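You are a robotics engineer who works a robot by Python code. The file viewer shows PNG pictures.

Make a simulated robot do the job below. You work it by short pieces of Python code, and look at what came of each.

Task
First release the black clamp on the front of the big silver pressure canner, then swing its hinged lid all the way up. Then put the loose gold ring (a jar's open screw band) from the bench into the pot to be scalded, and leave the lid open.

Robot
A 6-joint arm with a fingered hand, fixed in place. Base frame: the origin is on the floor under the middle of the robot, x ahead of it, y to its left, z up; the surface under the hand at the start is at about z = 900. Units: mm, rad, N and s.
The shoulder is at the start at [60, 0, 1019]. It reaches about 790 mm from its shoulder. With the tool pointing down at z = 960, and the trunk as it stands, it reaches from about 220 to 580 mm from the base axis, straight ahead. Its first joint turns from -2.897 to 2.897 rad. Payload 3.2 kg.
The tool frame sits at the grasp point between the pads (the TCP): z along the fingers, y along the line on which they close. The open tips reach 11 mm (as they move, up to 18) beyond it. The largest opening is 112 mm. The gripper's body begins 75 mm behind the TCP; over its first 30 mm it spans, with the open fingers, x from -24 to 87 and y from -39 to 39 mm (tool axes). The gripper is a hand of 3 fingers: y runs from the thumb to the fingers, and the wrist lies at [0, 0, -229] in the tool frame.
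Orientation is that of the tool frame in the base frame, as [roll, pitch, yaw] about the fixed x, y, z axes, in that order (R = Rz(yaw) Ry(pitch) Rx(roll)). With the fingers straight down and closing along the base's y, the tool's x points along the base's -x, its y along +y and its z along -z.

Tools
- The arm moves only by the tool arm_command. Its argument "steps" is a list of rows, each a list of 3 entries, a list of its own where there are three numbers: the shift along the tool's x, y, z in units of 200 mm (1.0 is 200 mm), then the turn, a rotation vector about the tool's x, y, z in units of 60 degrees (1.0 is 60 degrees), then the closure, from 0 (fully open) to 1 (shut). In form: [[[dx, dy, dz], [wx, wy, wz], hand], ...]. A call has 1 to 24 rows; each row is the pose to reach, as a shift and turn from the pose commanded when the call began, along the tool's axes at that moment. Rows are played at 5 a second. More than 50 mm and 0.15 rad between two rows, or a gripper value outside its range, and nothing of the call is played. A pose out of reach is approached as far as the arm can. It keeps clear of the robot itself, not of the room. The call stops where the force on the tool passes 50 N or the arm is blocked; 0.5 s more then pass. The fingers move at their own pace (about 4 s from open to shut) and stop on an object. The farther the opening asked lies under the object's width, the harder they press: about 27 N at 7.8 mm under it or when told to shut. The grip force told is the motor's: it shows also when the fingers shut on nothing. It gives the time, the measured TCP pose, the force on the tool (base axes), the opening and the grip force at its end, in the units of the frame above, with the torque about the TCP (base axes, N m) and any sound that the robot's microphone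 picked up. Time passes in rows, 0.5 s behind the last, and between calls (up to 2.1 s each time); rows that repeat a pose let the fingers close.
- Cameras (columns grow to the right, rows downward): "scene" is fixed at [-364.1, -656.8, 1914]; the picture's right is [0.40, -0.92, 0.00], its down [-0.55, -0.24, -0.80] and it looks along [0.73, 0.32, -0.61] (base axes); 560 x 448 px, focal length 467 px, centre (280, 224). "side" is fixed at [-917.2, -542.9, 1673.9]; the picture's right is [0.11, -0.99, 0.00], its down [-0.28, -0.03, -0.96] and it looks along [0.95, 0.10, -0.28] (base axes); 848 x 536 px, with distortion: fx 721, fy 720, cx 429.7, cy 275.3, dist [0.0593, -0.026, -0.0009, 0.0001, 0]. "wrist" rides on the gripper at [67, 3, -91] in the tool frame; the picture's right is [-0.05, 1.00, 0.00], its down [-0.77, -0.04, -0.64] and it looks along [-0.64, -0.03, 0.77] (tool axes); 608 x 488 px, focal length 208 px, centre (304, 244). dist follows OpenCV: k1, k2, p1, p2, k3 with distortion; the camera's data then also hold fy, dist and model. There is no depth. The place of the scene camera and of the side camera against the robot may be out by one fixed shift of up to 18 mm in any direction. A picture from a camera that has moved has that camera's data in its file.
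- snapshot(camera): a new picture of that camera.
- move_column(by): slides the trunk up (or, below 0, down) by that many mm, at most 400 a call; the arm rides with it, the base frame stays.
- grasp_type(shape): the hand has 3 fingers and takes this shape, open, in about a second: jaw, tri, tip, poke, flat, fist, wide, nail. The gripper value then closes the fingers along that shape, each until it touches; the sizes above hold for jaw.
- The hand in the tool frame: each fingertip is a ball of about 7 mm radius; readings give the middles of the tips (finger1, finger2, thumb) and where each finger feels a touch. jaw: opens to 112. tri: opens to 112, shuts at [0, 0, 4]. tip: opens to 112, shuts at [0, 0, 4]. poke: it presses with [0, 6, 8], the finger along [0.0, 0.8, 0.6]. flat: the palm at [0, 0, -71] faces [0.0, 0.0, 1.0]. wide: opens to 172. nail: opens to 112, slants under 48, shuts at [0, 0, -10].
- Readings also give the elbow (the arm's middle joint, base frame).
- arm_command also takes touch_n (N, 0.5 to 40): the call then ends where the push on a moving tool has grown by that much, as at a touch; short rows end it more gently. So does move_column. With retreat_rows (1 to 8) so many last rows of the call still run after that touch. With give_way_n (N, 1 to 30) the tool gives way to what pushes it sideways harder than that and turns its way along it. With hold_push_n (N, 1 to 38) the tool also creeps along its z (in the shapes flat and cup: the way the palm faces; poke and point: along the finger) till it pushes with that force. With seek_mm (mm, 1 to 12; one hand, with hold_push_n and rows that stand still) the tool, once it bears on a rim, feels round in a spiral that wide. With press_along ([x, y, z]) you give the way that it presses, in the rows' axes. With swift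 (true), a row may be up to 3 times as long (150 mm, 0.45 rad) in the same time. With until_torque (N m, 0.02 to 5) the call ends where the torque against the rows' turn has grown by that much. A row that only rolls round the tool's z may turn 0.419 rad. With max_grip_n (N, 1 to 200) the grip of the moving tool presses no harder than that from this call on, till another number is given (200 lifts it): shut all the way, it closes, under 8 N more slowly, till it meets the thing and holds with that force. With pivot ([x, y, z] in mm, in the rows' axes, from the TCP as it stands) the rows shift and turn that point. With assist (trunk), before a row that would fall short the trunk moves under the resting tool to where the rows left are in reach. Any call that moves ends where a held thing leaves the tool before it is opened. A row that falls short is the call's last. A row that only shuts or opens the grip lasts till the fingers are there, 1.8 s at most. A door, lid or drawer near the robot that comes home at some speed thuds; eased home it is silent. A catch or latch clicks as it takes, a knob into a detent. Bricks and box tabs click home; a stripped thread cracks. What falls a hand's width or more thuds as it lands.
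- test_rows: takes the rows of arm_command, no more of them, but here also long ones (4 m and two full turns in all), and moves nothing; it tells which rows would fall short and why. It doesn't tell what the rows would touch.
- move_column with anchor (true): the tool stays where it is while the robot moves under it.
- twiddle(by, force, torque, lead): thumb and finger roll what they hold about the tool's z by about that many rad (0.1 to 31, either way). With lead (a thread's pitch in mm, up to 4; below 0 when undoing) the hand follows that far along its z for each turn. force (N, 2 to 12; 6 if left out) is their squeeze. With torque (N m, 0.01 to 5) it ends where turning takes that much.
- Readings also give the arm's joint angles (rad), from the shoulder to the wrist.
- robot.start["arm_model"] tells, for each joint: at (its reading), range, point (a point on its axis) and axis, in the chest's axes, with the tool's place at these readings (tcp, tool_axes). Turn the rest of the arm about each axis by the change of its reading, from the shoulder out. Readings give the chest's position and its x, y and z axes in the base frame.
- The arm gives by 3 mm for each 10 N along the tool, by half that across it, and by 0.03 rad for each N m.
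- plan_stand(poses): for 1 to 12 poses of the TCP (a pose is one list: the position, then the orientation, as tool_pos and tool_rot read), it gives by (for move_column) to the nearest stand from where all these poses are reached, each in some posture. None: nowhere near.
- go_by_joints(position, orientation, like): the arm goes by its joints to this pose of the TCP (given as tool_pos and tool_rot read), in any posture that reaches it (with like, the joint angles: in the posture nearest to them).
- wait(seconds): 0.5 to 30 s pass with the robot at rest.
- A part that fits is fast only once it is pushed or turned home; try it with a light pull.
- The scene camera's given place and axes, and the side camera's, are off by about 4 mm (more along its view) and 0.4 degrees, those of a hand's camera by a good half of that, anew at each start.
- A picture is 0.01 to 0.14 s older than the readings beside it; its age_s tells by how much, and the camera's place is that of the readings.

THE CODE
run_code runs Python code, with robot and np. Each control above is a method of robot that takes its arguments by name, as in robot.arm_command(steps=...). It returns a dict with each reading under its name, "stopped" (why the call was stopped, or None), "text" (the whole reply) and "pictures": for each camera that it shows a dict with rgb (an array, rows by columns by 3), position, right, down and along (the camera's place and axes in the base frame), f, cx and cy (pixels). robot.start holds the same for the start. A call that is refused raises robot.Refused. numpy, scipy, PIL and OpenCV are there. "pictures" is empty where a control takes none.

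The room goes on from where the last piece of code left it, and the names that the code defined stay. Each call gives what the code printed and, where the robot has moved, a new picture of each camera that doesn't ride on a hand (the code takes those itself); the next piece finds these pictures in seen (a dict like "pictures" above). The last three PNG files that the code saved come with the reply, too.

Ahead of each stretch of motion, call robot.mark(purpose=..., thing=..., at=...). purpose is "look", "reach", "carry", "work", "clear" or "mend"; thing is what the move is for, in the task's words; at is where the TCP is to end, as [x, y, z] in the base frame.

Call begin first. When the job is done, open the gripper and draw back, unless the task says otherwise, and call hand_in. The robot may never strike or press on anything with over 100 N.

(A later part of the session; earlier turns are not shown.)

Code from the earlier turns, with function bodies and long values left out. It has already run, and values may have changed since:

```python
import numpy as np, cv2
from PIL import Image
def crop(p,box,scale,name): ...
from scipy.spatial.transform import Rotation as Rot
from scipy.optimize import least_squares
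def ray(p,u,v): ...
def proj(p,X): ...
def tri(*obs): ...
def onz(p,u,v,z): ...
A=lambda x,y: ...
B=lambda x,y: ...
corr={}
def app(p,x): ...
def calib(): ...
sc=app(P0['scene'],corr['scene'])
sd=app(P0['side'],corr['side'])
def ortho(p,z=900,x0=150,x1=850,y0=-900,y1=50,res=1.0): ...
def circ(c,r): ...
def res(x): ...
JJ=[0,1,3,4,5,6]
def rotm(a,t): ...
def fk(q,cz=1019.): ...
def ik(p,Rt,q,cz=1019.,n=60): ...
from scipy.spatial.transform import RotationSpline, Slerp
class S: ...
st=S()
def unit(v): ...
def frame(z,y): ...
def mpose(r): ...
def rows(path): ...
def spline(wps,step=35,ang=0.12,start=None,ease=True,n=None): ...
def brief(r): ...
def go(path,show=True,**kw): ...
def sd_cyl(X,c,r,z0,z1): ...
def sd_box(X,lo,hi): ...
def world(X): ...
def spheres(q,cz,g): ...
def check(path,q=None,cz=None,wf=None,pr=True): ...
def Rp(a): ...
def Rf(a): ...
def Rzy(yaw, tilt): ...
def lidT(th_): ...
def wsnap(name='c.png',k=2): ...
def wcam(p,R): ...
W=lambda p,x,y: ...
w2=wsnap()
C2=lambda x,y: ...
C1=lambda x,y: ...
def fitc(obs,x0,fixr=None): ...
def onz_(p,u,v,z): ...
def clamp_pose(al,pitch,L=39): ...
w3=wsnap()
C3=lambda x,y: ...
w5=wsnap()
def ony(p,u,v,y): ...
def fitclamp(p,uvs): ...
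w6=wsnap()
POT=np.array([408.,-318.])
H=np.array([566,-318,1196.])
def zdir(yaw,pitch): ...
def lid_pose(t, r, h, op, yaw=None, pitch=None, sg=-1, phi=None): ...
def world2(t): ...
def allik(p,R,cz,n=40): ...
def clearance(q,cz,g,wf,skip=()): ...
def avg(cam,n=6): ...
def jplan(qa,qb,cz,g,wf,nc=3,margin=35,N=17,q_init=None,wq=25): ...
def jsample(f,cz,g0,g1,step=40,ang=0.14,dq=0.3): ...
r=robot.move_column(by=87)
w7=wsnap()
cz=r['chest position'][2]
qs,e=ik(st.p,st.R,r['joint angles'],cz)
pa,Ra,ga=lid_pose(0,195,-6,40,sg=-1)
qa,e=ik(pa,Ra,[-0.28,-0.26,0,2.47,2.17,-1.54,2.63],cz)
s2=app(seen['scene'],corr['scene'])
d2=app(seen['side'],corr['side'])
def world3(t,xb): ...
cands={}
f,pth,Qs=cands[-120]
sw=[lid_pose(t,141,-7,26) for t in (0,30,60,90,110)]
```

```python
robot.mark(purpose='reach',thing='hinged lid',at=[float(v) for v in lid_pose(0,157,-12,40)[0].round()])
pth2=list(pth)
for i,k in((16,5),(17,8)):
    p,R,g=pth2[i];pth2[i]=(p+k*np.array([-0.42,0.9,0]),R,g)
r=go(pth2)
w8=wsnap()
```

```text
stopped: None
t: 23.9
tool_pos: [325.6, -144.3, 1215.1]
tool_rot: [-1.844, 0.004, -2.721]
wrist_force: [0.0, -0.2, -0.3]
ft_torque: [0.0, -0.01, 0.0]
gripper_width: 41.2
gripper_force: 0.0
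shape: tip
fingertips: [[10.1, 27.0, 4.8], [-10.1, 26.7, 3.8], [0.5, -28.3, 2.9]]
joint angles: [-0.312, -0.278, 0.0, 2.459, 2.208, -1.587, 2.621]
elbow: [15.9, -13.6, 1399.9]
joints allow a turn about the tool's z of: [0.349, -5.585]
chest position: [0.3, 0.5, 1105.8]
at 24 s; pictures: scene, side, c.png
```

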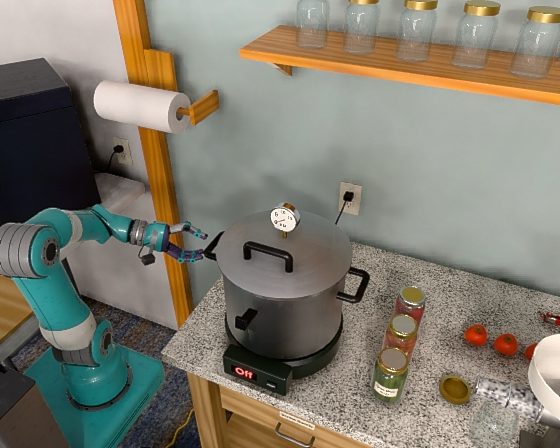

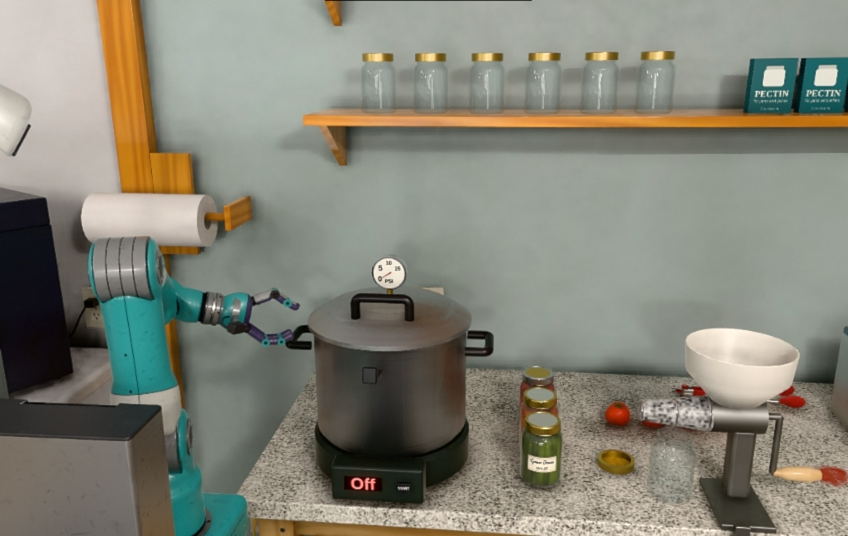

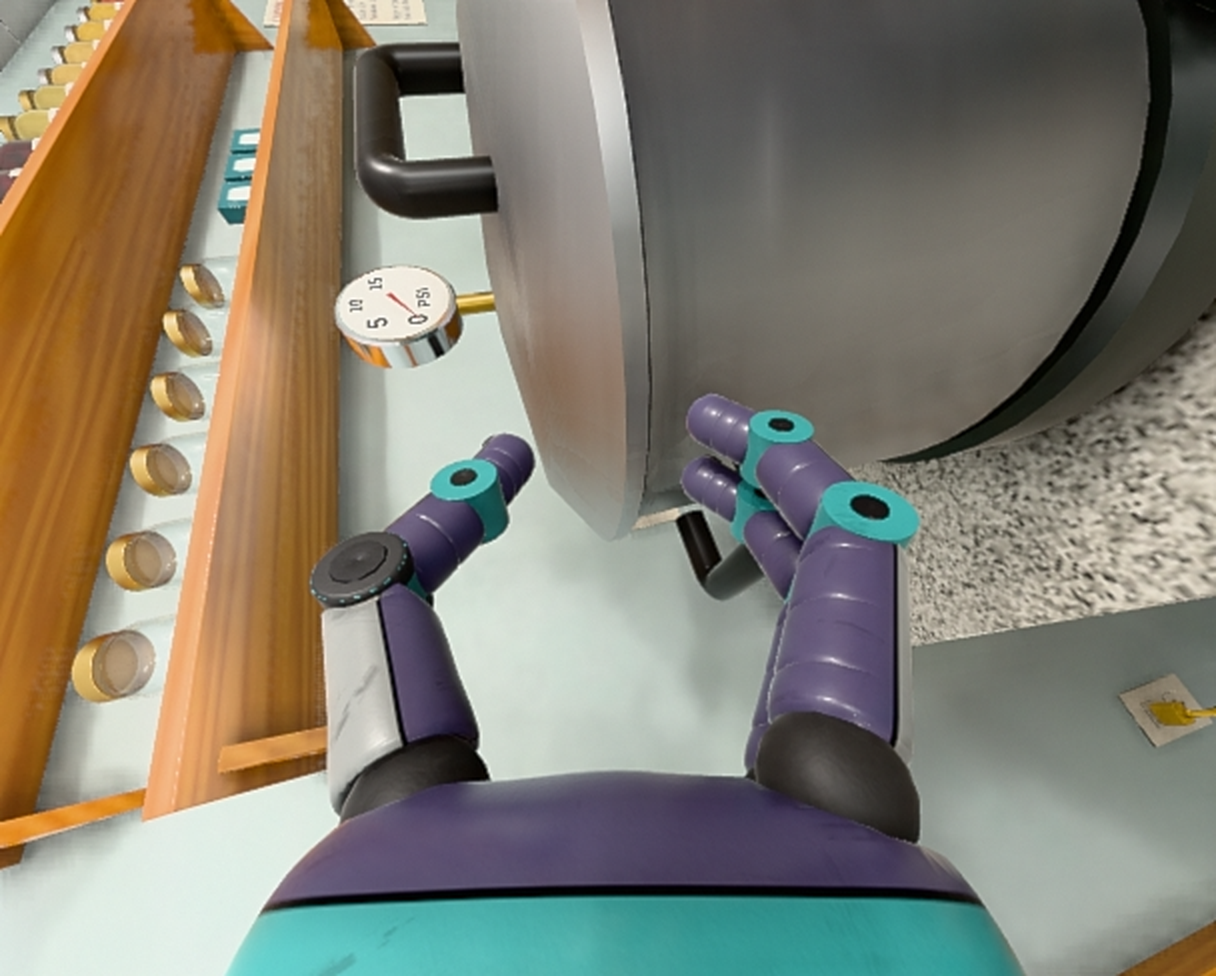

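```python
def oncyl(p,u,v,r):
    o,d=ray(p,u,v);a=d[:2]@d[:2];b=2*d[:2]@(o[:2]-POT);c=(o[:2]-POT)@(o[:2]-POT)-r*r;return o+d*(-b-np.sqrt(b*b-4*a*c))/(2*a)
print([oncyl(*W(w8,*uv),159.5) for uv in[(637,200),(650,350),(647,460),(608,200),(626,350),(628,460)]])
p1=lid_pose(0,175,-13,36);p2=lid_pose(0,161,-13,34);p3=lid_pose(0,154,-13,34)
pth=spline([p1,p2],step=8,ease=False)+spline([p3],start=p2,step=2,ease=False)
r=go(pth,touch_n=2.5)
def tipsw(r):
    p,R=mpose(r);T=np.array([p+R@np.array(t) for t in r['fingertips']]);return T
T=tipsw(r);print(np.linalg.norm(T[:,:2]-POT,axis=1),T[:,2])
w9=wsnap()
```

```text
[array([ 293.73, -206.73, 1191.46]), array([ 325.14, -181.71, 1190.78]), array([ 364.76, -164.47, 1191.28]), array([ 293.29, -207.17, 1199.72]), array([ 324.14, -182.33, 1198.71]), array([ 362.76, -165.05, 1198.99])]
stopped: None
t: 26.4
tool_pos: [344.5, -181.1, 1205.6]
tool_rot: [-1.844, 0.001, -2.724]
wrist_force: [-1.0, 0.2, 0.0]
ft_torque: [0.01, 0.02, 0.03]
gripper_width: 34.5
gripper_force: 0.1
shape: tip
fingertips: [[10.1, 23.6, 5.4], [-10.0, 23.8, 4.5], [0.2, -24.8, 2.7]]
touch: [[8.0, 18.8, 7.8], [-9.3, 18.9, 7.7], -]
joint angles: [-0.105, -0.22, 0.0, 2.449, 1.995, -1.367, 2.566]
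elbow: [31.6, -3.0, 1399.2]
joints allow a turn about the tool's z of: [0.349, -5.585]
chest position: [0.3, 0.7, 1105.8]
[152.58 153.16 141.62] [1181.41 1181.48 1228.75]
at 26 s; pictures: scene, side, c.png
```

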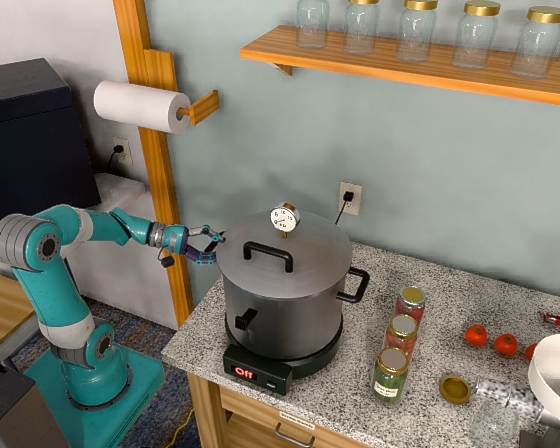

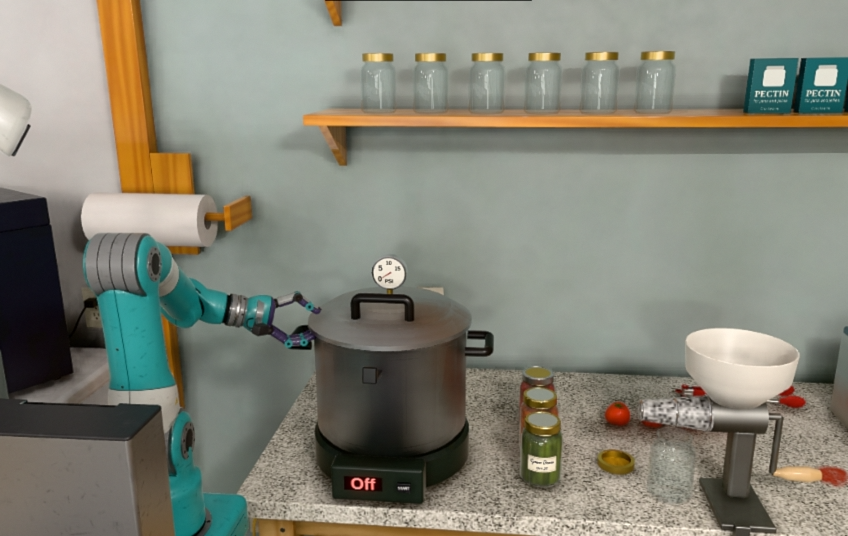

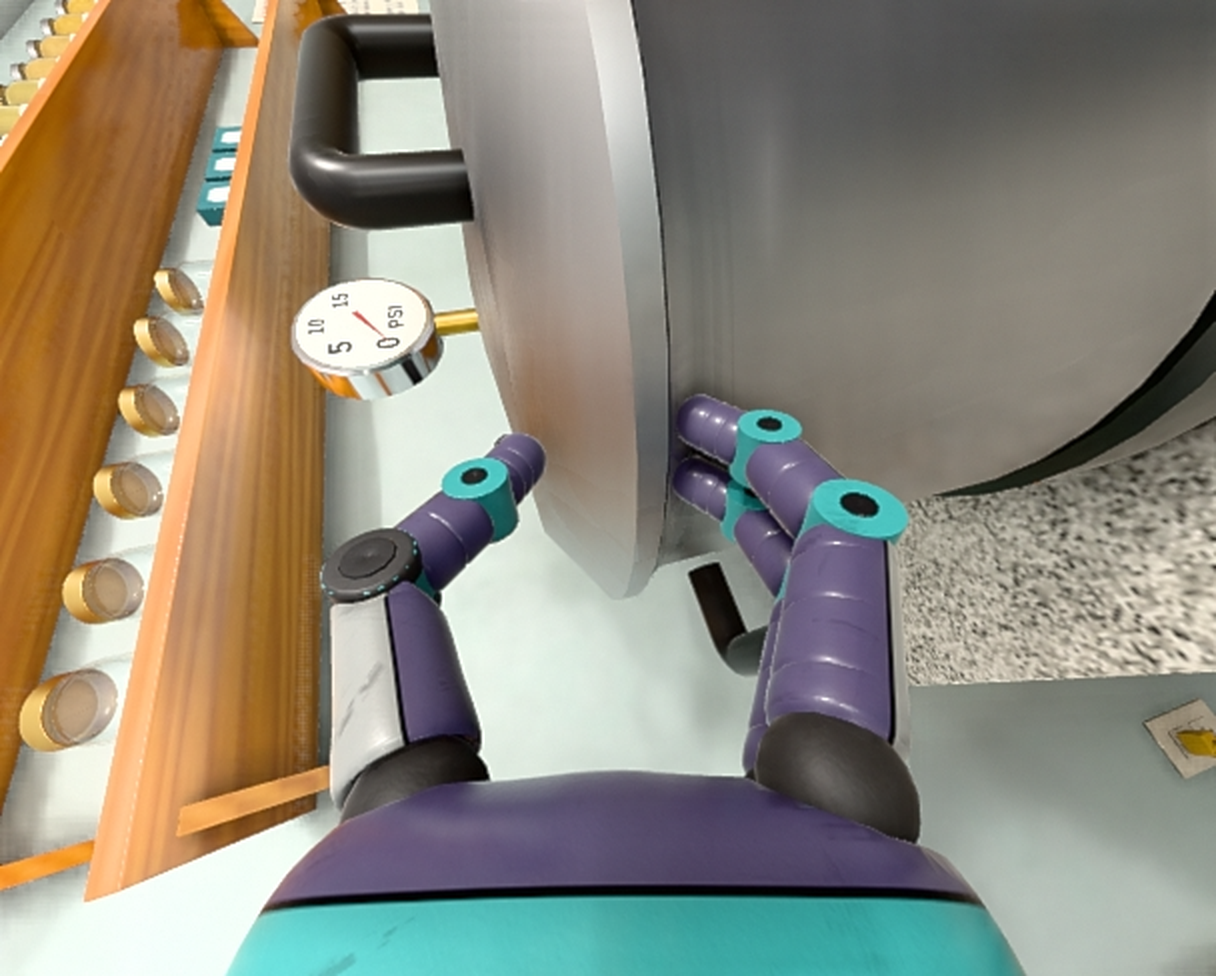

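```python
robot.mark(purpose='work',thing='hinged lid',at=[float(v) for v in lid_pose(100,141,-9,26)[0].round()])
pth=[lid_pose(t,rr,-11,op) for t,rr,op in[(0.5,154,34),(1.5,154,34),(2.6,153.5,34),(3.7,152.5,34),(4.8,151,34),(6,149,34)]]
r=go(pth,touch_n=25)
T=tipsw(r);print(np.linalg.norm(T[:,:2]-POT,axis=1),T[:,2])
w10=wsnap()
```

```text
stopped: stopped in row 6: the force on the tool changed by as much as was asked; the commanded pose now lies on the row's line, as far along as the tool got
t: 28.6
tool_pos: [346.0, -177.5, 1216.8]
tool_rot: [-1.88, -0.083, -2.71]
wrist_force: [-4.5, 13.1, -23.5]
ft_torque: [0.39, 0.11, -0.08]
gripper_width: 37.9
gripper_force: 0.0
shape: tip
fingertips: [[10.4, 27.9, 3.5], [-10.2, 28.4, 4.9], [0.2, -24.8, 2.7]]
touch: [[7.0, 27.4, 10.1], [-8.3, 25.0, 7.5], -]
joint angles: [-0.106, -0.236, 0.0, 2.382, 2.07, -1.37, 2.381]
elbow: [23.2, -5.0, 1402.3]
joints allow a turn about the tool's z of: [0.524, -5.411]
chest position: [1.3, 0.7, 1104.0]
stopped in row 6: the force on the tool changed by as much as was asked; the commanded pose now lies on the row's line, as far along as the tool got
[159.04 157.86 143.49] [1190.12 1187.51 1239.54]
at 29 s; pictures: scene, side, c.png
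```

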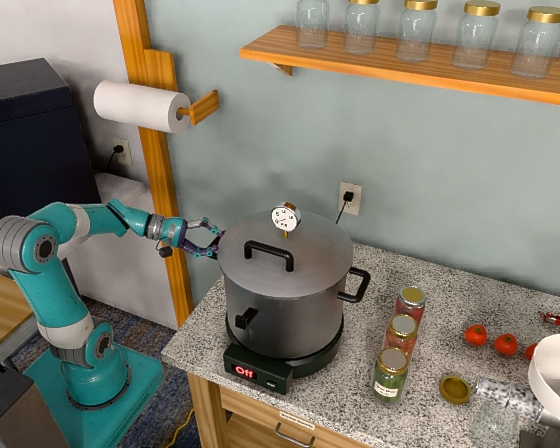

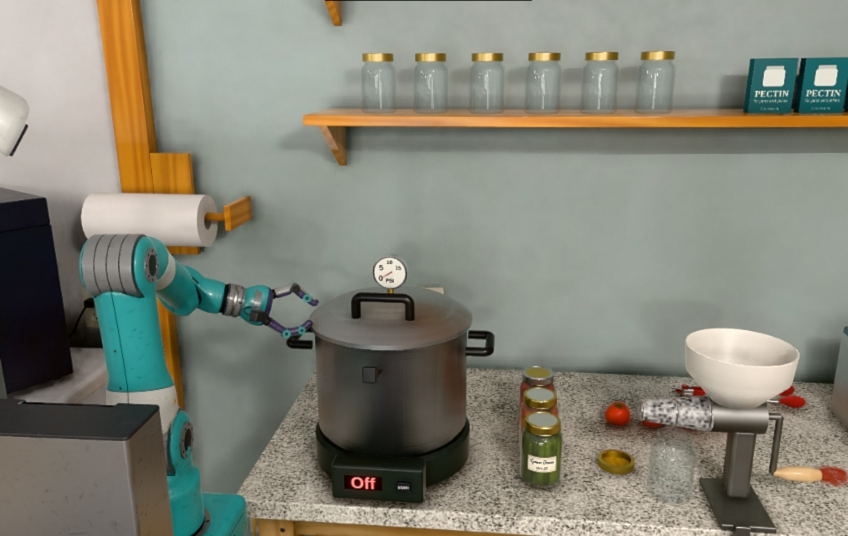

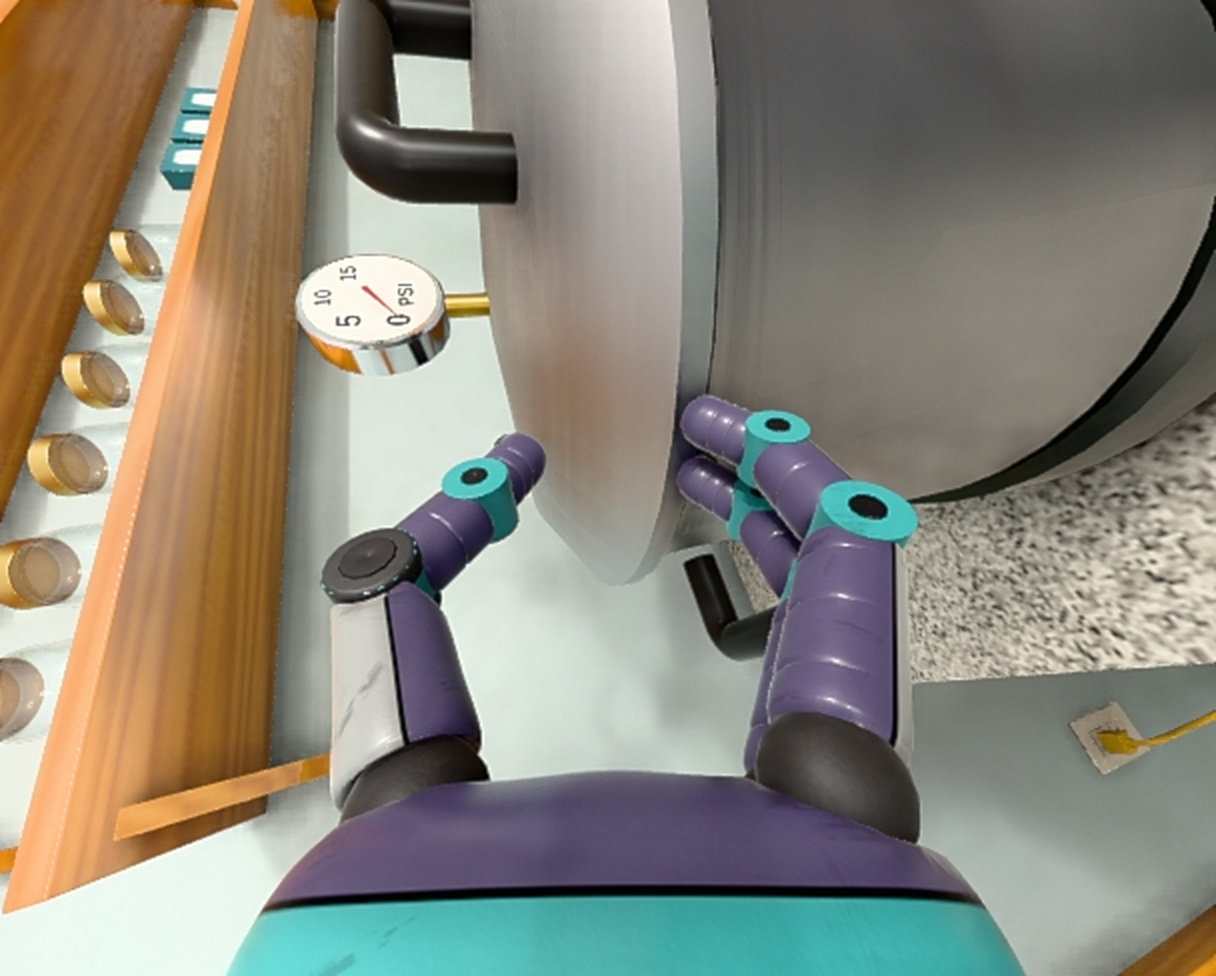

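```python
s3=avg('scene');d3=avg('side')
def side_by(ps,box,k,name):
    ims=[np.array(Image.fromarray(p['rgb']).crop(box).resize(((box[2]-box[0])*k,(box[3]-box[1])*k),Image.LANCZOS)) for p in ps]
    Image.fromarray(np.hstack(ims)).save(name)
side_by([sd,d3],(280,245,500,510),3,'a.png')
def flow(p,q,pts):
    a=cv2.cvtColor(p['rgb'],cv2.COLOR_RGB2GRAY);b=cv2.cvtColor(q['rgb'],cv2.COLOR_RGB2GRAY)
    P=np.array(list(pts.values()),'f4');n,_,_=cv2.calcOpticalFlowPyrLK(a,b,P,None,winSize=(15,15),maxLevel=1)
    print({k:(n[i]-P[i]).astype(float).round(2).tolist() for i,k in enumerate(pts)})
FD={'gauge':(389,273),'handleL':(356,299),'handleR':(409,301),'potR':(488,350),'off':(363,483),'potbot':(340,447),'jar':(541,463)}
FS={'gauge':(284,220),'handleL':(248,246),'handleR':(288,257),'potR':(357,300),'off':(243,373),'jar':(385,390)}
flow(sd,d3,FD);flow(sc,s3,FS)
```

```text
{'gauge': [0.85, -0.53], 'handleL': [0.61, -0.78], 'handleR': [0.37, -0.58], 'potR': [0.56, -0.19], 'off': [0.06, -0.82], 'potbot': [0.32, -1.1], 'jar': [-0.0, 0.01]}
{'gauge': [1.0, -0.64], 'handleL': [0.84, -0.92], 'handleR': [0.66, -0.69], 'potR': [0.43, -0.13], 'off': [0.39, -0.94], 'jar': [0.01, 0.0]}
at 29 s; pictures: a.png
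```

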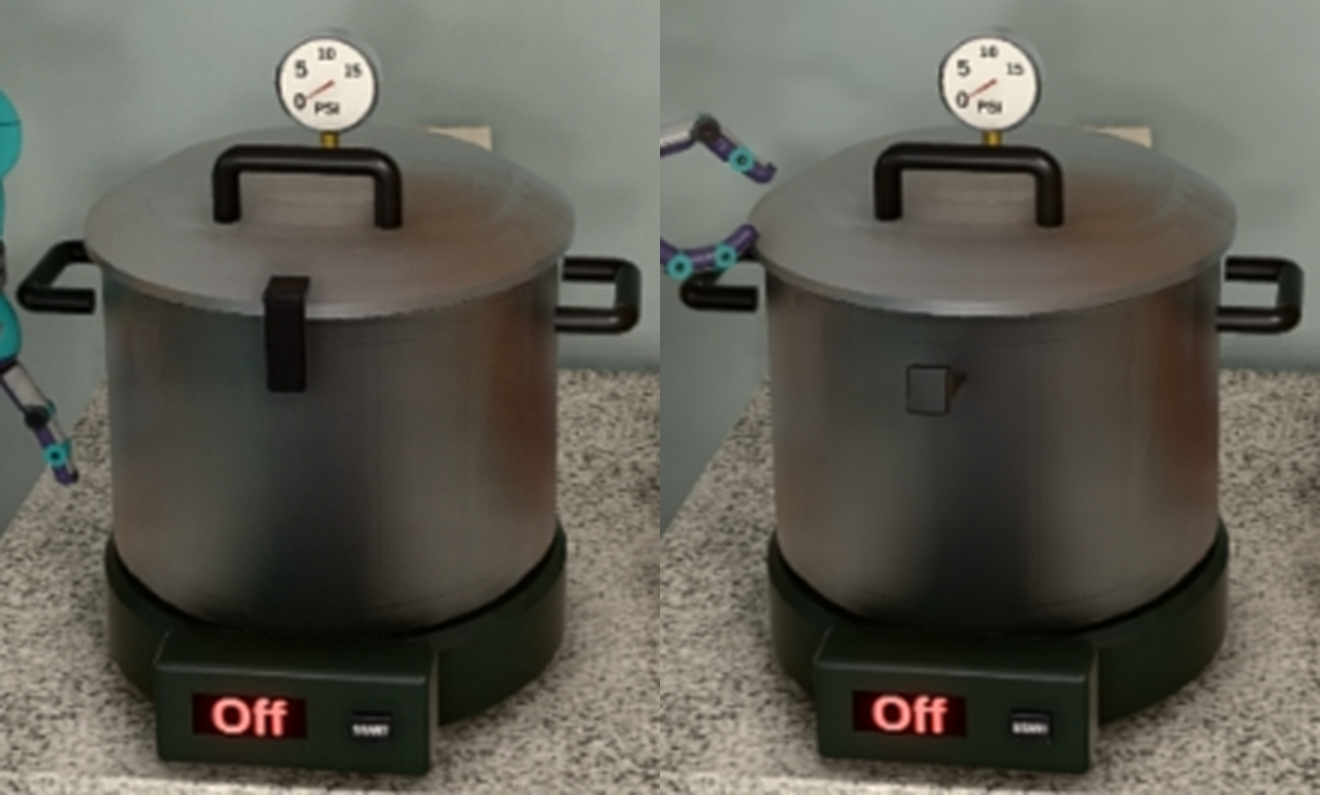

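```python
crop(w9,(280,240,380,320),11,'a.png')
side_by([w5,w6],(150,120,210,180),10,'b.png')
crop(w10,(290,180,400,310),8,'c.png')
def tang(p,u,v):
    o,d=ray(p,u,v);t=-(o[:2]-POT)@d[:2]/(d[:2]@d[:2]);X=o+t*d;return round(np.linalg.norm(X[:2]-POT),1),round(X[2],1)
print([tang(*W(*a)) for a in[(w8,620,541),(w9,625,598),(w5,326,272),(w5,908,238),(w7,387,415),(w7,856,405),(w3,254,275),(w3,975,230)]])
```

```text
[(np.float64(159.9), np.float64(1193.1)), (np.float64(158.3), np.float64(1195.7)), (np.float64(157.3), np.float64(1200.3)), (np.float64(161.1), np.float64(1201.4)), (np.float64(156.2), np.float64(1213.0)), (np.float64(158.1), np.float64(1210.2)), (np.float64(154.9), np.float64(1212.4)), (np.float64(155.3), np.float64(1213.1))]
at 29 s; pictures: a.png, b.png, c.png
```

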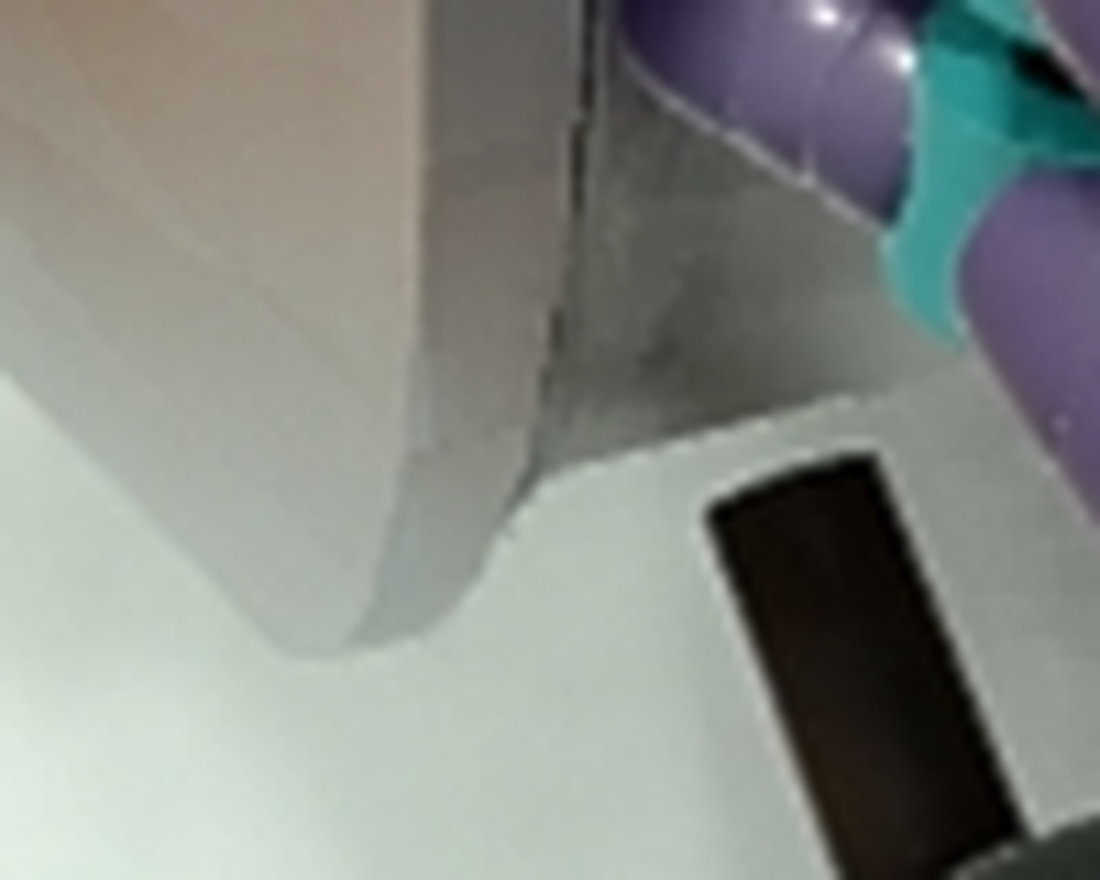

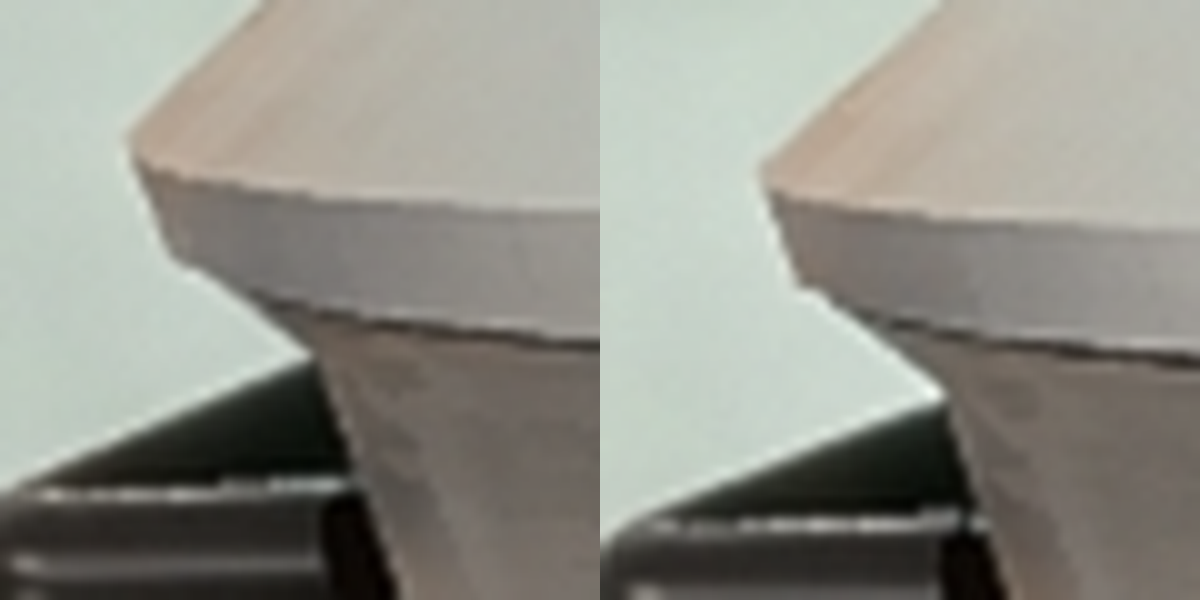

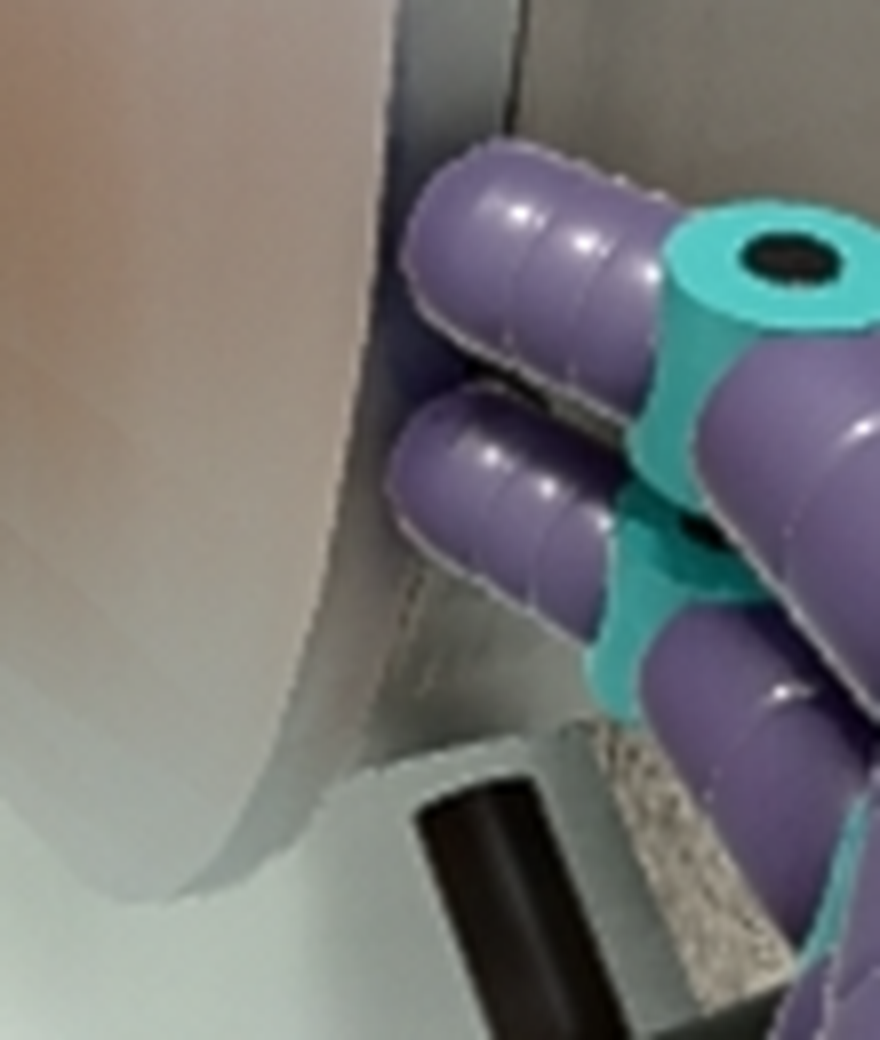

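```python
robot.mark(purpose='mend',thing='hinged lid',at=[float(v) for v in lid_pose(0,178,-8,34)[0].round()])
# the commanded pose is not the measured one under load: step back along the way that was commanded
st.p,st.R,_=pth[-1]
back=[pth[3],pth[1],lid_pose(0.5,162,-11,34),lid_pose(0.5,178,-8,34)]
r=go(back)
print(st.p,mpose(r)[0])
st.p,st.R=mpose(r)
s3=avg('scene');d3=avg('side');flow(sd,d3,FD);flow(sc,s3,FS)
# handle: fit the posts' and the bar's axes from their two outlines in the wrist views
def linefit(obs,axis,x0):
    def res(x):
        out=[]
        for p,u,v in obs:
            o,d=ray(p,u/2,v/2)
            c=np.array([x[0],x[1],0]) if axis==2 else np.array([x[0],0,x[1]])
            n=unit(np.cross(d,np.eye(3)[axis]));out.append(abs((o-c)@n)-x[2])
        return out
    o=least_squares(res,x0);print(o.x,np.round(o.fun,1))
linefit([(w3,398,150),(w3,461,150),(w5,463,150),(w5,503,150),(w7,505,360),(w7,537,360),(w8,460,157),(w8,460,215),(w9,430,151),(w9,430,224),(w2,535,25),(w2,597,25)],2,[319,-268,8])
linefit([(w5,600,12),(w5,600,80),(w7,600,292),(w7,600,328),(w8,356,120),(w8,402,120),(w9,295,100),(w9,357,100),(w3,600,53)],1,[319,1265,8])
def tool_pt(u,v,x):
    c=wcam(np.zeros(3),np.eye(3));o,d=ray(c,u/2,v/2);return o+d*(x-o[0])/d[0]
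for n,a,b,c,d in[('112',(903,516),(881,429),(350,565),(357,482)),('41',(870,507),(783,425),(355,563),(464,476)),('18',(822,497),(727,423),(394,550),(505,473))]:
    print(n,tool_pt(*a,20),tool_pt(*b,18),tool_pt(*c,11),tool_pt(*d,9))
print([tang(*W(*a)) for a in[(w5,392,203),(w5,832,177),(w9,545,530),(w8,550,488)]])
print('stem',tri(W(w3,599,80),W(w7,615,332),A(522,290)))
```

```text
stopped: None
t: 30.1
tool_pos: [332.6, -156.4, 1205.6]
tool_rot: [-1.85, 0.01, -2.723]
wrist_force: [0.0, -0.5, 0.7]
ft_torque: [-0.01, 0.01, 0.02]
gripper_width: 32.9
gripper_force: 0.1
shape: tip
fingertips: [[10.3, 24.0, 4.3], [-10.0, 15.6, 3.0], [0.2, -24.8, 2.7]]
joint angles: [-0.239, -0.246, 0.0, 2.473, 2.122, -1.497, 2.628]
elbow: [22.3, -10.2, 1397.8]
joints allow a turn about the tool's z of: [0.349, -5.585]
chest position: [-0.3, -1.5, 1105.8]
[ 332.6 -156.4 1205.6] [ 332.6 -156.4 1205.6]
{'gauge': [0.85, -0.53], 'handleL': [0.61, -0.75], 'handleR': [0.37, -0.57], 'potR': [0.55, -0.19], 'off': [0.06, -0.82], 'potbot': [0.37, -1.08], 'jar': [0.01, 0.01]}
{'gauge': [1.0, -0.64], 'handleL': [0.85, -0.88], 'handleR': [0.65, -0.68], 'potR': [0.43, -0.13], 'off': [0.39, -0.94], 'jar': [0.01, 0.0]}
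[ 318.46 -269.15    8.4 ] [ 0.5  0.1 -2.1  1.  -0.4 -0.2  0.3  0.2  0.2  0.1  1.6 -1.3]
[ 320.16 1266.77    8.63] [ 1.3 -1.5 -0.5 -0.5 -0.8  1.1  0.   0.3  0.7]
112 [ 20.    47.12 -43.62] [ 18.    58.44 -15.47] [ 11.   -45.65 -42.36] [  9.  -57.9 -15.5]
41 [ 20.    43.13 -41.32] [ 18.    39.   -12.39] [ 11.   -44.94 -41.92] [  9.  -33.  -14.7]
18 [ 20.    36.61 -38.52] [ 18.    27.28 -10.65] [ 11.   -38.98 -39.07] [  9.   -23.52 -14.12]
[(np.float64(118.2), np.float64(1226.5)), (np.float64(122.6), np.float64(1226.5)), (np.float64(116.9), np.float64(1223.8)), (np.float64(119.0), np.float64(1225.2))]
stem (array([ 404.9, -319.4, 1237.1]), [0.9, 1.6, 2.4])
at 30 s; pictures: scene, side
```

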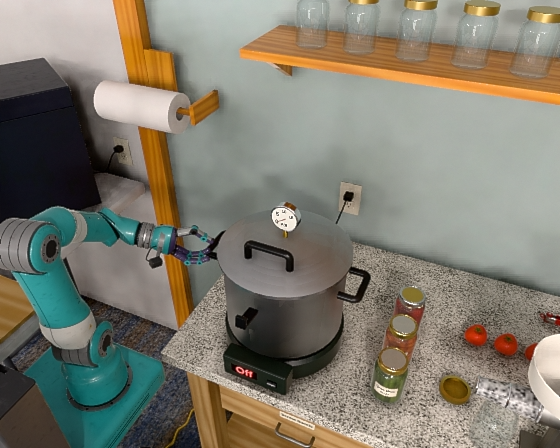

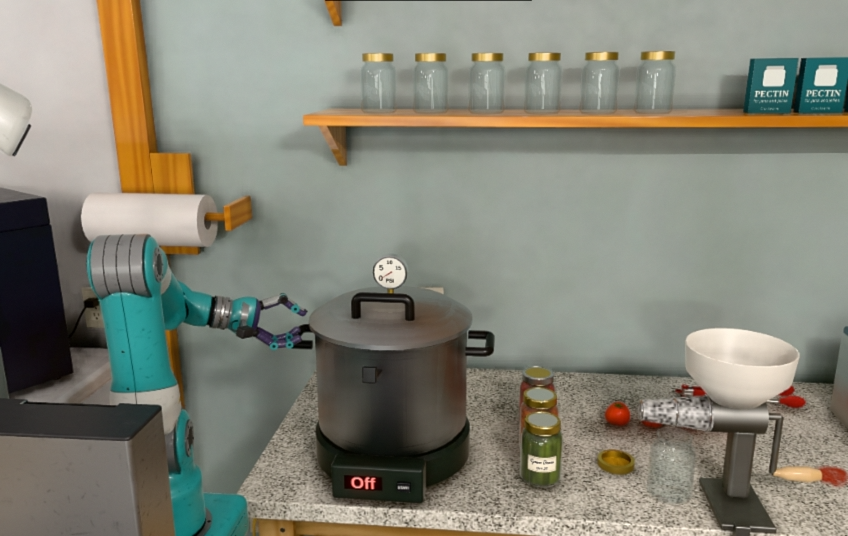

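```python
w11=wsnap()
# shift of the canner from the flow
K3={'gauge':[404,-320,1288],'handleL':[319,-272,1263],'handleR':[319,-367,1263],'potR':[368,-513,1149],'off':[232,-292,935]}
fd={'gauge':[0.85,-0.53],'handleL':[0.61,-0.75],'handleR':[0.37,-0.57],'potR':[0.55,-0.19],'off':[0.06,-0.82]}
fs={'gauge':[1.0,-0.64],'handleL':[0.85,-0.88],'handleR':[0.65,-0.68],'potR':[0.43,-0.13],'off':[0.39,-0.94]}
def mv(X,x): c=np.r_[POT,0];return rotm([0,0,1],x[2])@(np.array(X)-c)+c+[x[0],x[1],0]
o=least_squares(lambda x:np.concatenate([np.r_[proj(sd,mv(X,x))-proj(sd,X)-fd[k],proj(sc,mv(X,x))-proj(sc,X)-fs[k]] for k,X in K3.items()]),[0,0,0]);print(o.x,np.degrees(o.x[2]),o.fun);SH=o.x
print(mv([318.8,-269,1250],SH))
side_by([d3],(170,270,330,370),7,'a.png')
```

```text
[ 2.88 -1.26 -0.01] -0.5625297946854297 [ 0.01  0.14  0.01  0.07 -0.03  0.19  0.01  0.02  0.02  0.16 -0.03  0.04 -0.08  0.01  0.07 -0.05  0.02 -0.15  0.04 -0.13]
[ 322.17 -269.39 1250.  ]
at 30 s; pictures: c.png, a.png
```

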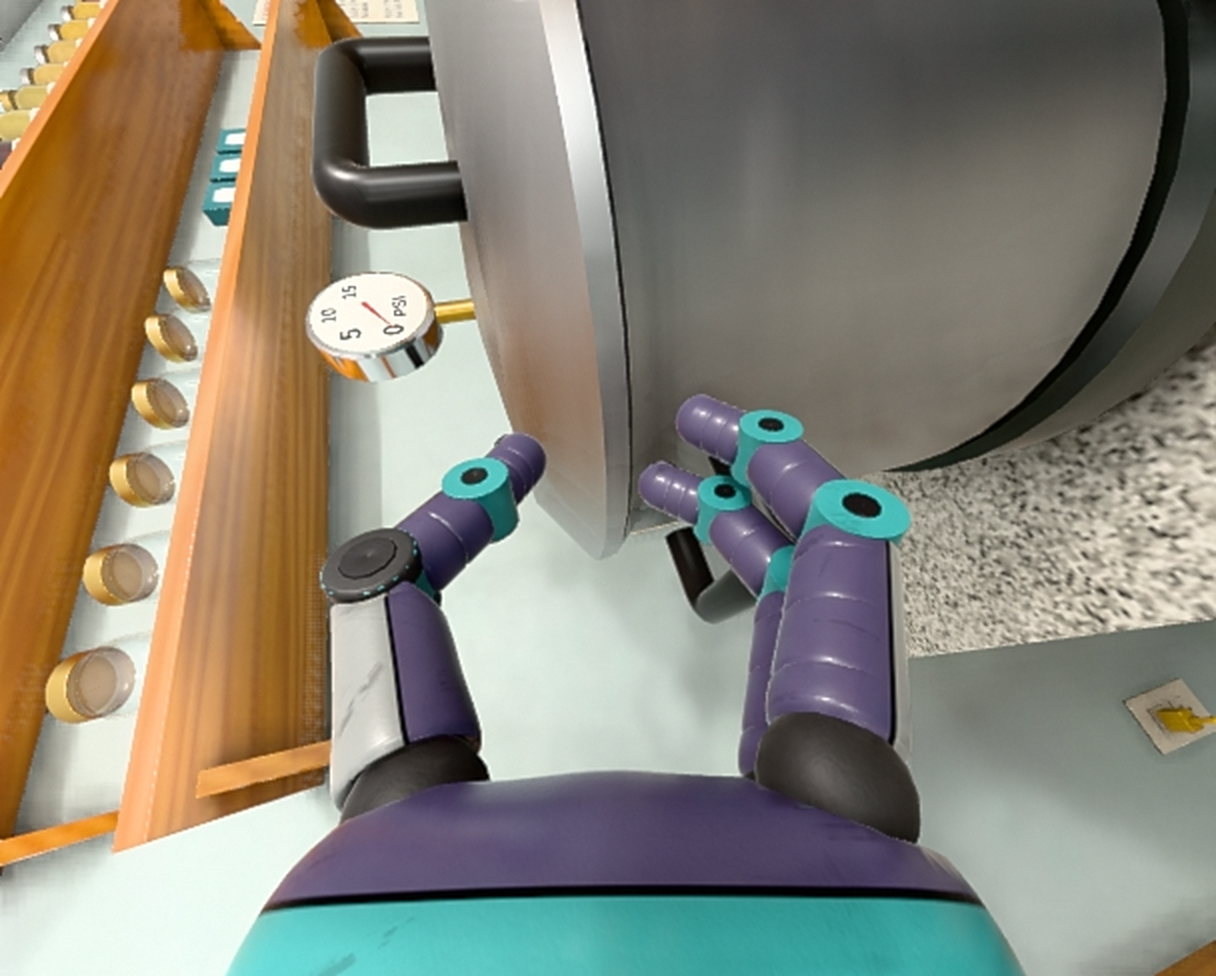

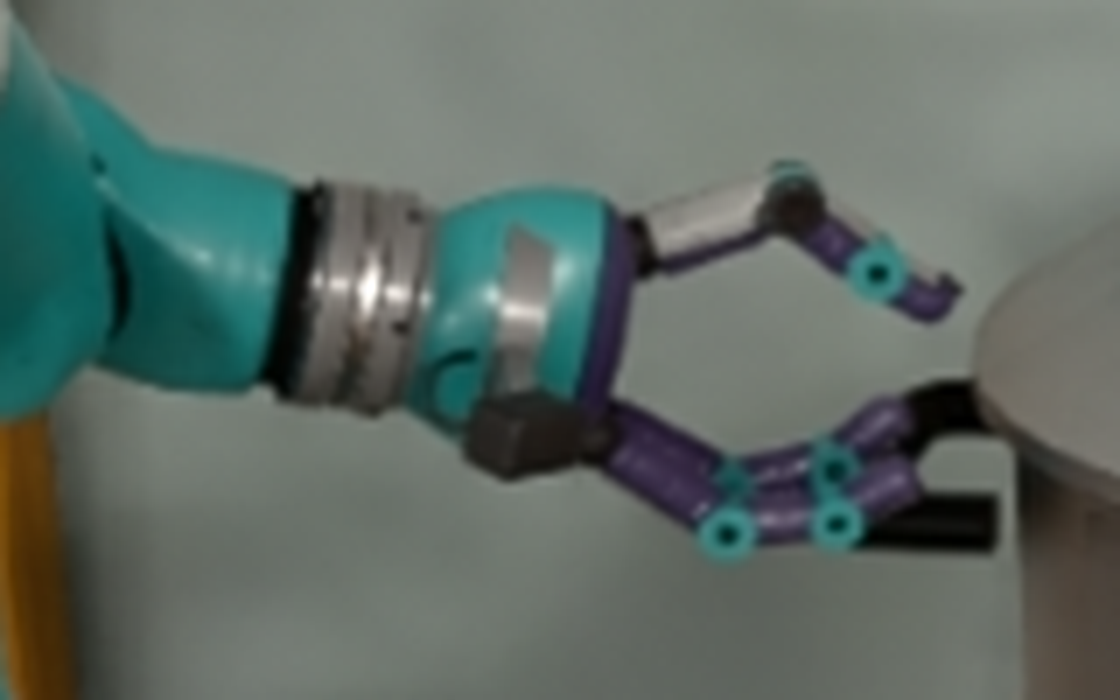

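```python
POT=np.array([410.9,-319.3]);YW=SH[2];RY=rotm([0,0,1],YW)
H=np.r_[POT,1195.]+RY@[158,0,0]
def lidT(t): return rotm(RY[:,1],np.radians(t))
def hand_sph(g):
    op=112*(1-g);o=op/2+6.7
    kn=np.interp(op,[0,18,41,60,112],[33,38,44,47,47]);kz=np.interp(op,[0,18,41,112],[-37,-39,-42,-43]);dj=np.interp(op,[0,18,41,112],[18,26,37,58])
    L=[]
    for x,sg in((10,1),(-10,1),(0,-1)):
        L+=[([x,sg*o,4],7.5),([x,sg*dj,-13],10),([x,sg*(dj+kn)/2,-27],9),([x,sg*kn,kz],12),([x,sg*(kn+25)/2,-58],11),([x,sg*25,-73],11)]
    for y in(-16,0,16):
        L+=[([0,y,-92],25),([0,y*0.6,-108],26)]
    L+=[([0,0,z],33) for z in(-130,-145,-160,-180,-200)]+[([0,0,-229],46),([70,3,-93],19),([45,3,-100],14)]
    return np.array([c for c,_ in L],float),np.array([a for _,a in L],float)
def spheres(q,cz,g):
    x,R,pts,axs=fk(q,cz);c,r=hand_sph(g);C=list(x+c@R.T);r=list(r)
    for u in np.linspace(0,1,6):
        C+=[pts[1]*(1-u)+pts[2]*u,pts[3]*(1-u)+pts[4]*u];r+=[62,40]
    return np.array(C),np.array(r)
def sd_seg(X,a,b,r):
    a=np.array(a,float);b=np.array(b,float);t=np.clip((X-a)@(b-a)/((b-a)@(b-a)),0,1);return np.linalg.norm(X-a-t[:,None]*(b-a),axis=1)-r
def sd_lid(Xl):
    Q=np.stack([np.linalg.norm(Xl[:,:2]-POT,axis=1),Xl[:,2]],1);pr=[(0,1193),(159.5,1193),(159.5,1202),(119,1226),(0,1238)]
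    d=np.min([sd_seg(Q,pr[i],pr[i+1],0) for i in range(4)],0)
    ins=(Q[:,0]<159.5)&(Q[:,1]>1193)&(Q[:,1]<np.interp(Q[:,0],[0,119,159.5],[1238,1226,1202]))
    return np.where(ins,-d,d)
POST=np.array([322.2,-269.4,0])
def world4(t):
    def wf(X):
        d=world(X);Xl=(X-H)@lidT(t)+H
        d['lid']=sd_lid(Xl)
        d['lidh']=np.min([sd_seg(Xl,[322,-269,1226],[322,-269,1264],8.5),sd_seg(Xl,[322,-272,1266],[321,-367,1266],8.5),sd_seg(Xl,[321,-369,1226],[321,-369,1264],8.5)],0)
        d['gauge']=np.linalg.norm(Xl-[413,-320,1288],axis=1)-36
        d['clamp']=sd_box(X,[183,-331,1145],[248,-306,1192]);d['grey']=sd_box(X,[-500,-130,0],[-115,130,1400])
        Q=np.stack([np.linalg.norm(X[:,:2]-POT,axis=1),X[:,2]],1)
        d['pot']=np.minimum(sd_seg(Q,(147,960),(147,1186),4),sd_seg(Q,(147,1189),(155,1189),4))
        return d
    return wf
def post_pose(t,yaw,pitch,zg,deep=0,Hh=None):
    Hh=H if Hh is None else Hh
    z=zdir(yaw,pitch);y=unit(np.cross(z,[0,0,1]));R=frame(z,y)
    p=POST+[0,0,zg]-(3.5-deep)*z;T=lidT(t)
    return Hh+T@(p-Hh),T@R
for yaw in(70,80,90,100,110):
    for pitch in(0,-6,-10,-14,-18):
        p,R=post_pose(0,yaw,pitch,1252);c,rr=hand_sph(0.8);d=sd_lid(p+c@R.T)-rr
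        ts=np.arange(40,100);D=[np.linalg.norm((lambda a:a[0]-229*a[1][:,2])(post_pose(t,yaw,pitch,1252))-[60,0,cz]) for t in ts]
        print(yaw,pitch,'clear %.1f (%d)'%(d.min(),d.argmin()),'max angle %.1f'%np.interp(553,D,ts))
```

```text
70 0 clear 7.9 (6) max angle 57.3
70 -6 clear 7.9 (6) max angle 61.7
70 -10 clear 6.9 (15) max angle 64.6
70 -14 clear 3.9 (15) max angle 67.4
70 -18 clear 0.9 (15) max angle 70.2
80 0 clear 8.1 (6) max angle 59.0
80 -6 clear 8.2 (6) max angle 64.0
80 -10 clear 5.9 (15) max angle 67.3
80 -14 clear 2.9 (15) max angle 70.5
80 -18 clear -3.3 (18) max angle 73.5
90 0 clear 8.3 (6) max angle 60.6
90 -6 clear 8.0 (15) max angle 66.3
90 -10 clear 4.6 (18) max angle 70.1
90 -14 clear -1.6 (18) max angle 73.7
90 -18 clear -7.9 (18) max angle 77.2
100 0 clear 8.4 (6) max angle 61.6
100 -6 clear 5.4 (18) max angle 68.5
100 -10 clear -0.7 (18) max angle 72.9
100 -14 clear -6.9 (18) max angle 77.2
100 -18 clear -13.2 (18) max angle 81.2
110 0 clear 8.2 (18) max angle 62.0
110 -6 clear -0.6 (18) max angle 70.3
110 -10 clear -6.6 (18) max angle 75.7
110 -14 clear -12.8 (18) max angle 80.9
110 -18 clear -19.1 (18) max angle 85.6
at 30 s; pictures: none, as the robot has not moved
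```

```python
GY,GP,GZ=90,-9,1253
pg,Rg=post_pose(0,GY,GP,GZ,deep=2)
sl=Slerp([0,1],Rot.from_matrix([st.R,Rg]))
ppre=pg+[0,32,-1]
pth=spline([([327,-154,1232],sl(0.4).as_matrix(),0.62),([323,-185,1251],sl(0.8).as_matrix(),0.6),(ppre,Rg,0.6)],step=25,ang=0.14)
q=check(pth,wf=world4(0))
q=check([(pg,Rg,0.6)],q,cz,world4(0))
for t in range(0,71,10): q=check([(*post_pose(t,GY,GP,GZ,2),0.85)],q,cz,world4(t))
print(robot.test_rows(steps=rows(pth+[(*post_pose(t,GY,GP,GZ,2),0.85) for t in(0,20,40,60,66,69,72)]))['text'])
```

```text
0 [ 332. -156. 1208.] [-0.25 -0.23  2.45  2.16 -1.54  2.57] dq0.06 e0.000 pot 6 18
1 [ 331. -155. 1214.] [-0.26 -0.2   2.4   2.23 -1.62  2.46] dq0.11 e0.000 pot 6 19
2 [ 330. -154. 1220.] [-0.27 -0.16  2.36  2.29 -1.7   2.36] dq0.10 e0.000 lid 6 20
3 [ 328. -154. 1225.] [-0.28 -0.13  2.33  2.34 -1.78  2.27] dq0.09 e0.000 lid 6 21
4 [ 327. -154. 1230.] [-0.29 -0.09  2.3   2.39 -1.86  2.19] dq0.08 e0.000 lid 6 22
5 [ 326. -155. 1236.] [-0.28 -0.06  2.27  2.42 -1.93  2.11] dq0.08 e0.000 lid 6 24
6 [ 325. -157. 1241.] [-0.28 -0.03  2.26  2.44 -2.    2.03] dq0.08 e0.000 lid 6 25
7 [ 324. -162. 1245.] [-0.26 -0.    2.25  2.45 -2.05  1.95] dq0.08 e0.000 lid 6 26
8 [ 324. -170. 1249.] [-0.23  0.02  2.26  2.43 -2.09  1.87] dq0.08 e0.000 lid 6 26
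9 [ 323. -183. 1251.] [-0.17  0.05  2.27  2.38 -2.1   1.78] dq0.09 e0.000 lid 6 25
10 [ 323. -202. 1252.] [-0.1   0.07  2.3   2.29 -2.08  1.69] dq0.09 e0.000 lid 6 23
11 [ 322. -224. 1252.] [-0.01  0.1   2.32  2.19 -2.06  1.6 ] dq0.11 e0.000 lid 13 16
12 [ 322. -236. 1252.] [ 0.04  0.12  2.33  2.13 -2.05  1.56] dq0.06 e0.000 lid 15 11
0 [ 322. -268. 1253.] [ 0.16  0.13  2.31  1.98 -1.94  1.51] dq0.15 e0.000 lid 18 6
0 [ 322. -268. 1253.] [ 0.16  0.13  2.31  1.98 -1.94  1.51] dq0.00 e0.000 lidh 0 -1
0 [ 336. -268. 1295.] [ 0.15  0.05  2.21  1.92 -1.85  1.12] dq0.39 e0.000 lidh 0 -1
0 [ 357. -268. 1334.] [ 0.15  0.03  2.05  1.89 -1.77  0.74] dq0.38 e0.000 lidh 0 -1
0 [ 384. -269. 1369.] [ 0.14  0.06  1.87  1.89 -1.7   0.38] dq0.36 e0.000 lidh 0 -1
0 [ 417. -269. 1398.] [ 0.13  0.14  1.64  1.9  -1.65  0.03] dq0.35 e0.000 lidh 0 -1
0 [ 455. -269. 1421.] [ 0.12  0.26  1.38  1.94 -1.61 -0.31] dq0.34 e0.000 lidh 0 -1
0 [ 496. -270. 1438.] [ 0.11  0.42  1.05  1.99 -1.58 -0.67] dq0.36 e0.000 lidh 0 -1
0 [ 539. -270. 1447.] [ 0.1   0.72  0.46  2.09 -1.59 -1.14] dq0.59 e0.000 lidh 0 -1
would fall short: row 20 (row 20: the arm is stretched; short by 6.0 mm and 0.017 rad; no clear posture reaches the last pose from here; it does with the tool turned by [-0.087, 0.0, 0.244] rad about the base axes; with assist the robot looks for a place from which the rows are in reach)
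fingertips at the last pose, as now bent (base frame): [[550.0, -274.0, 1475.0], [533.0, -276.0, 1461.0], [555.0, -274.0, 1425.0]]
at 30 s; pictures: scene, side
```

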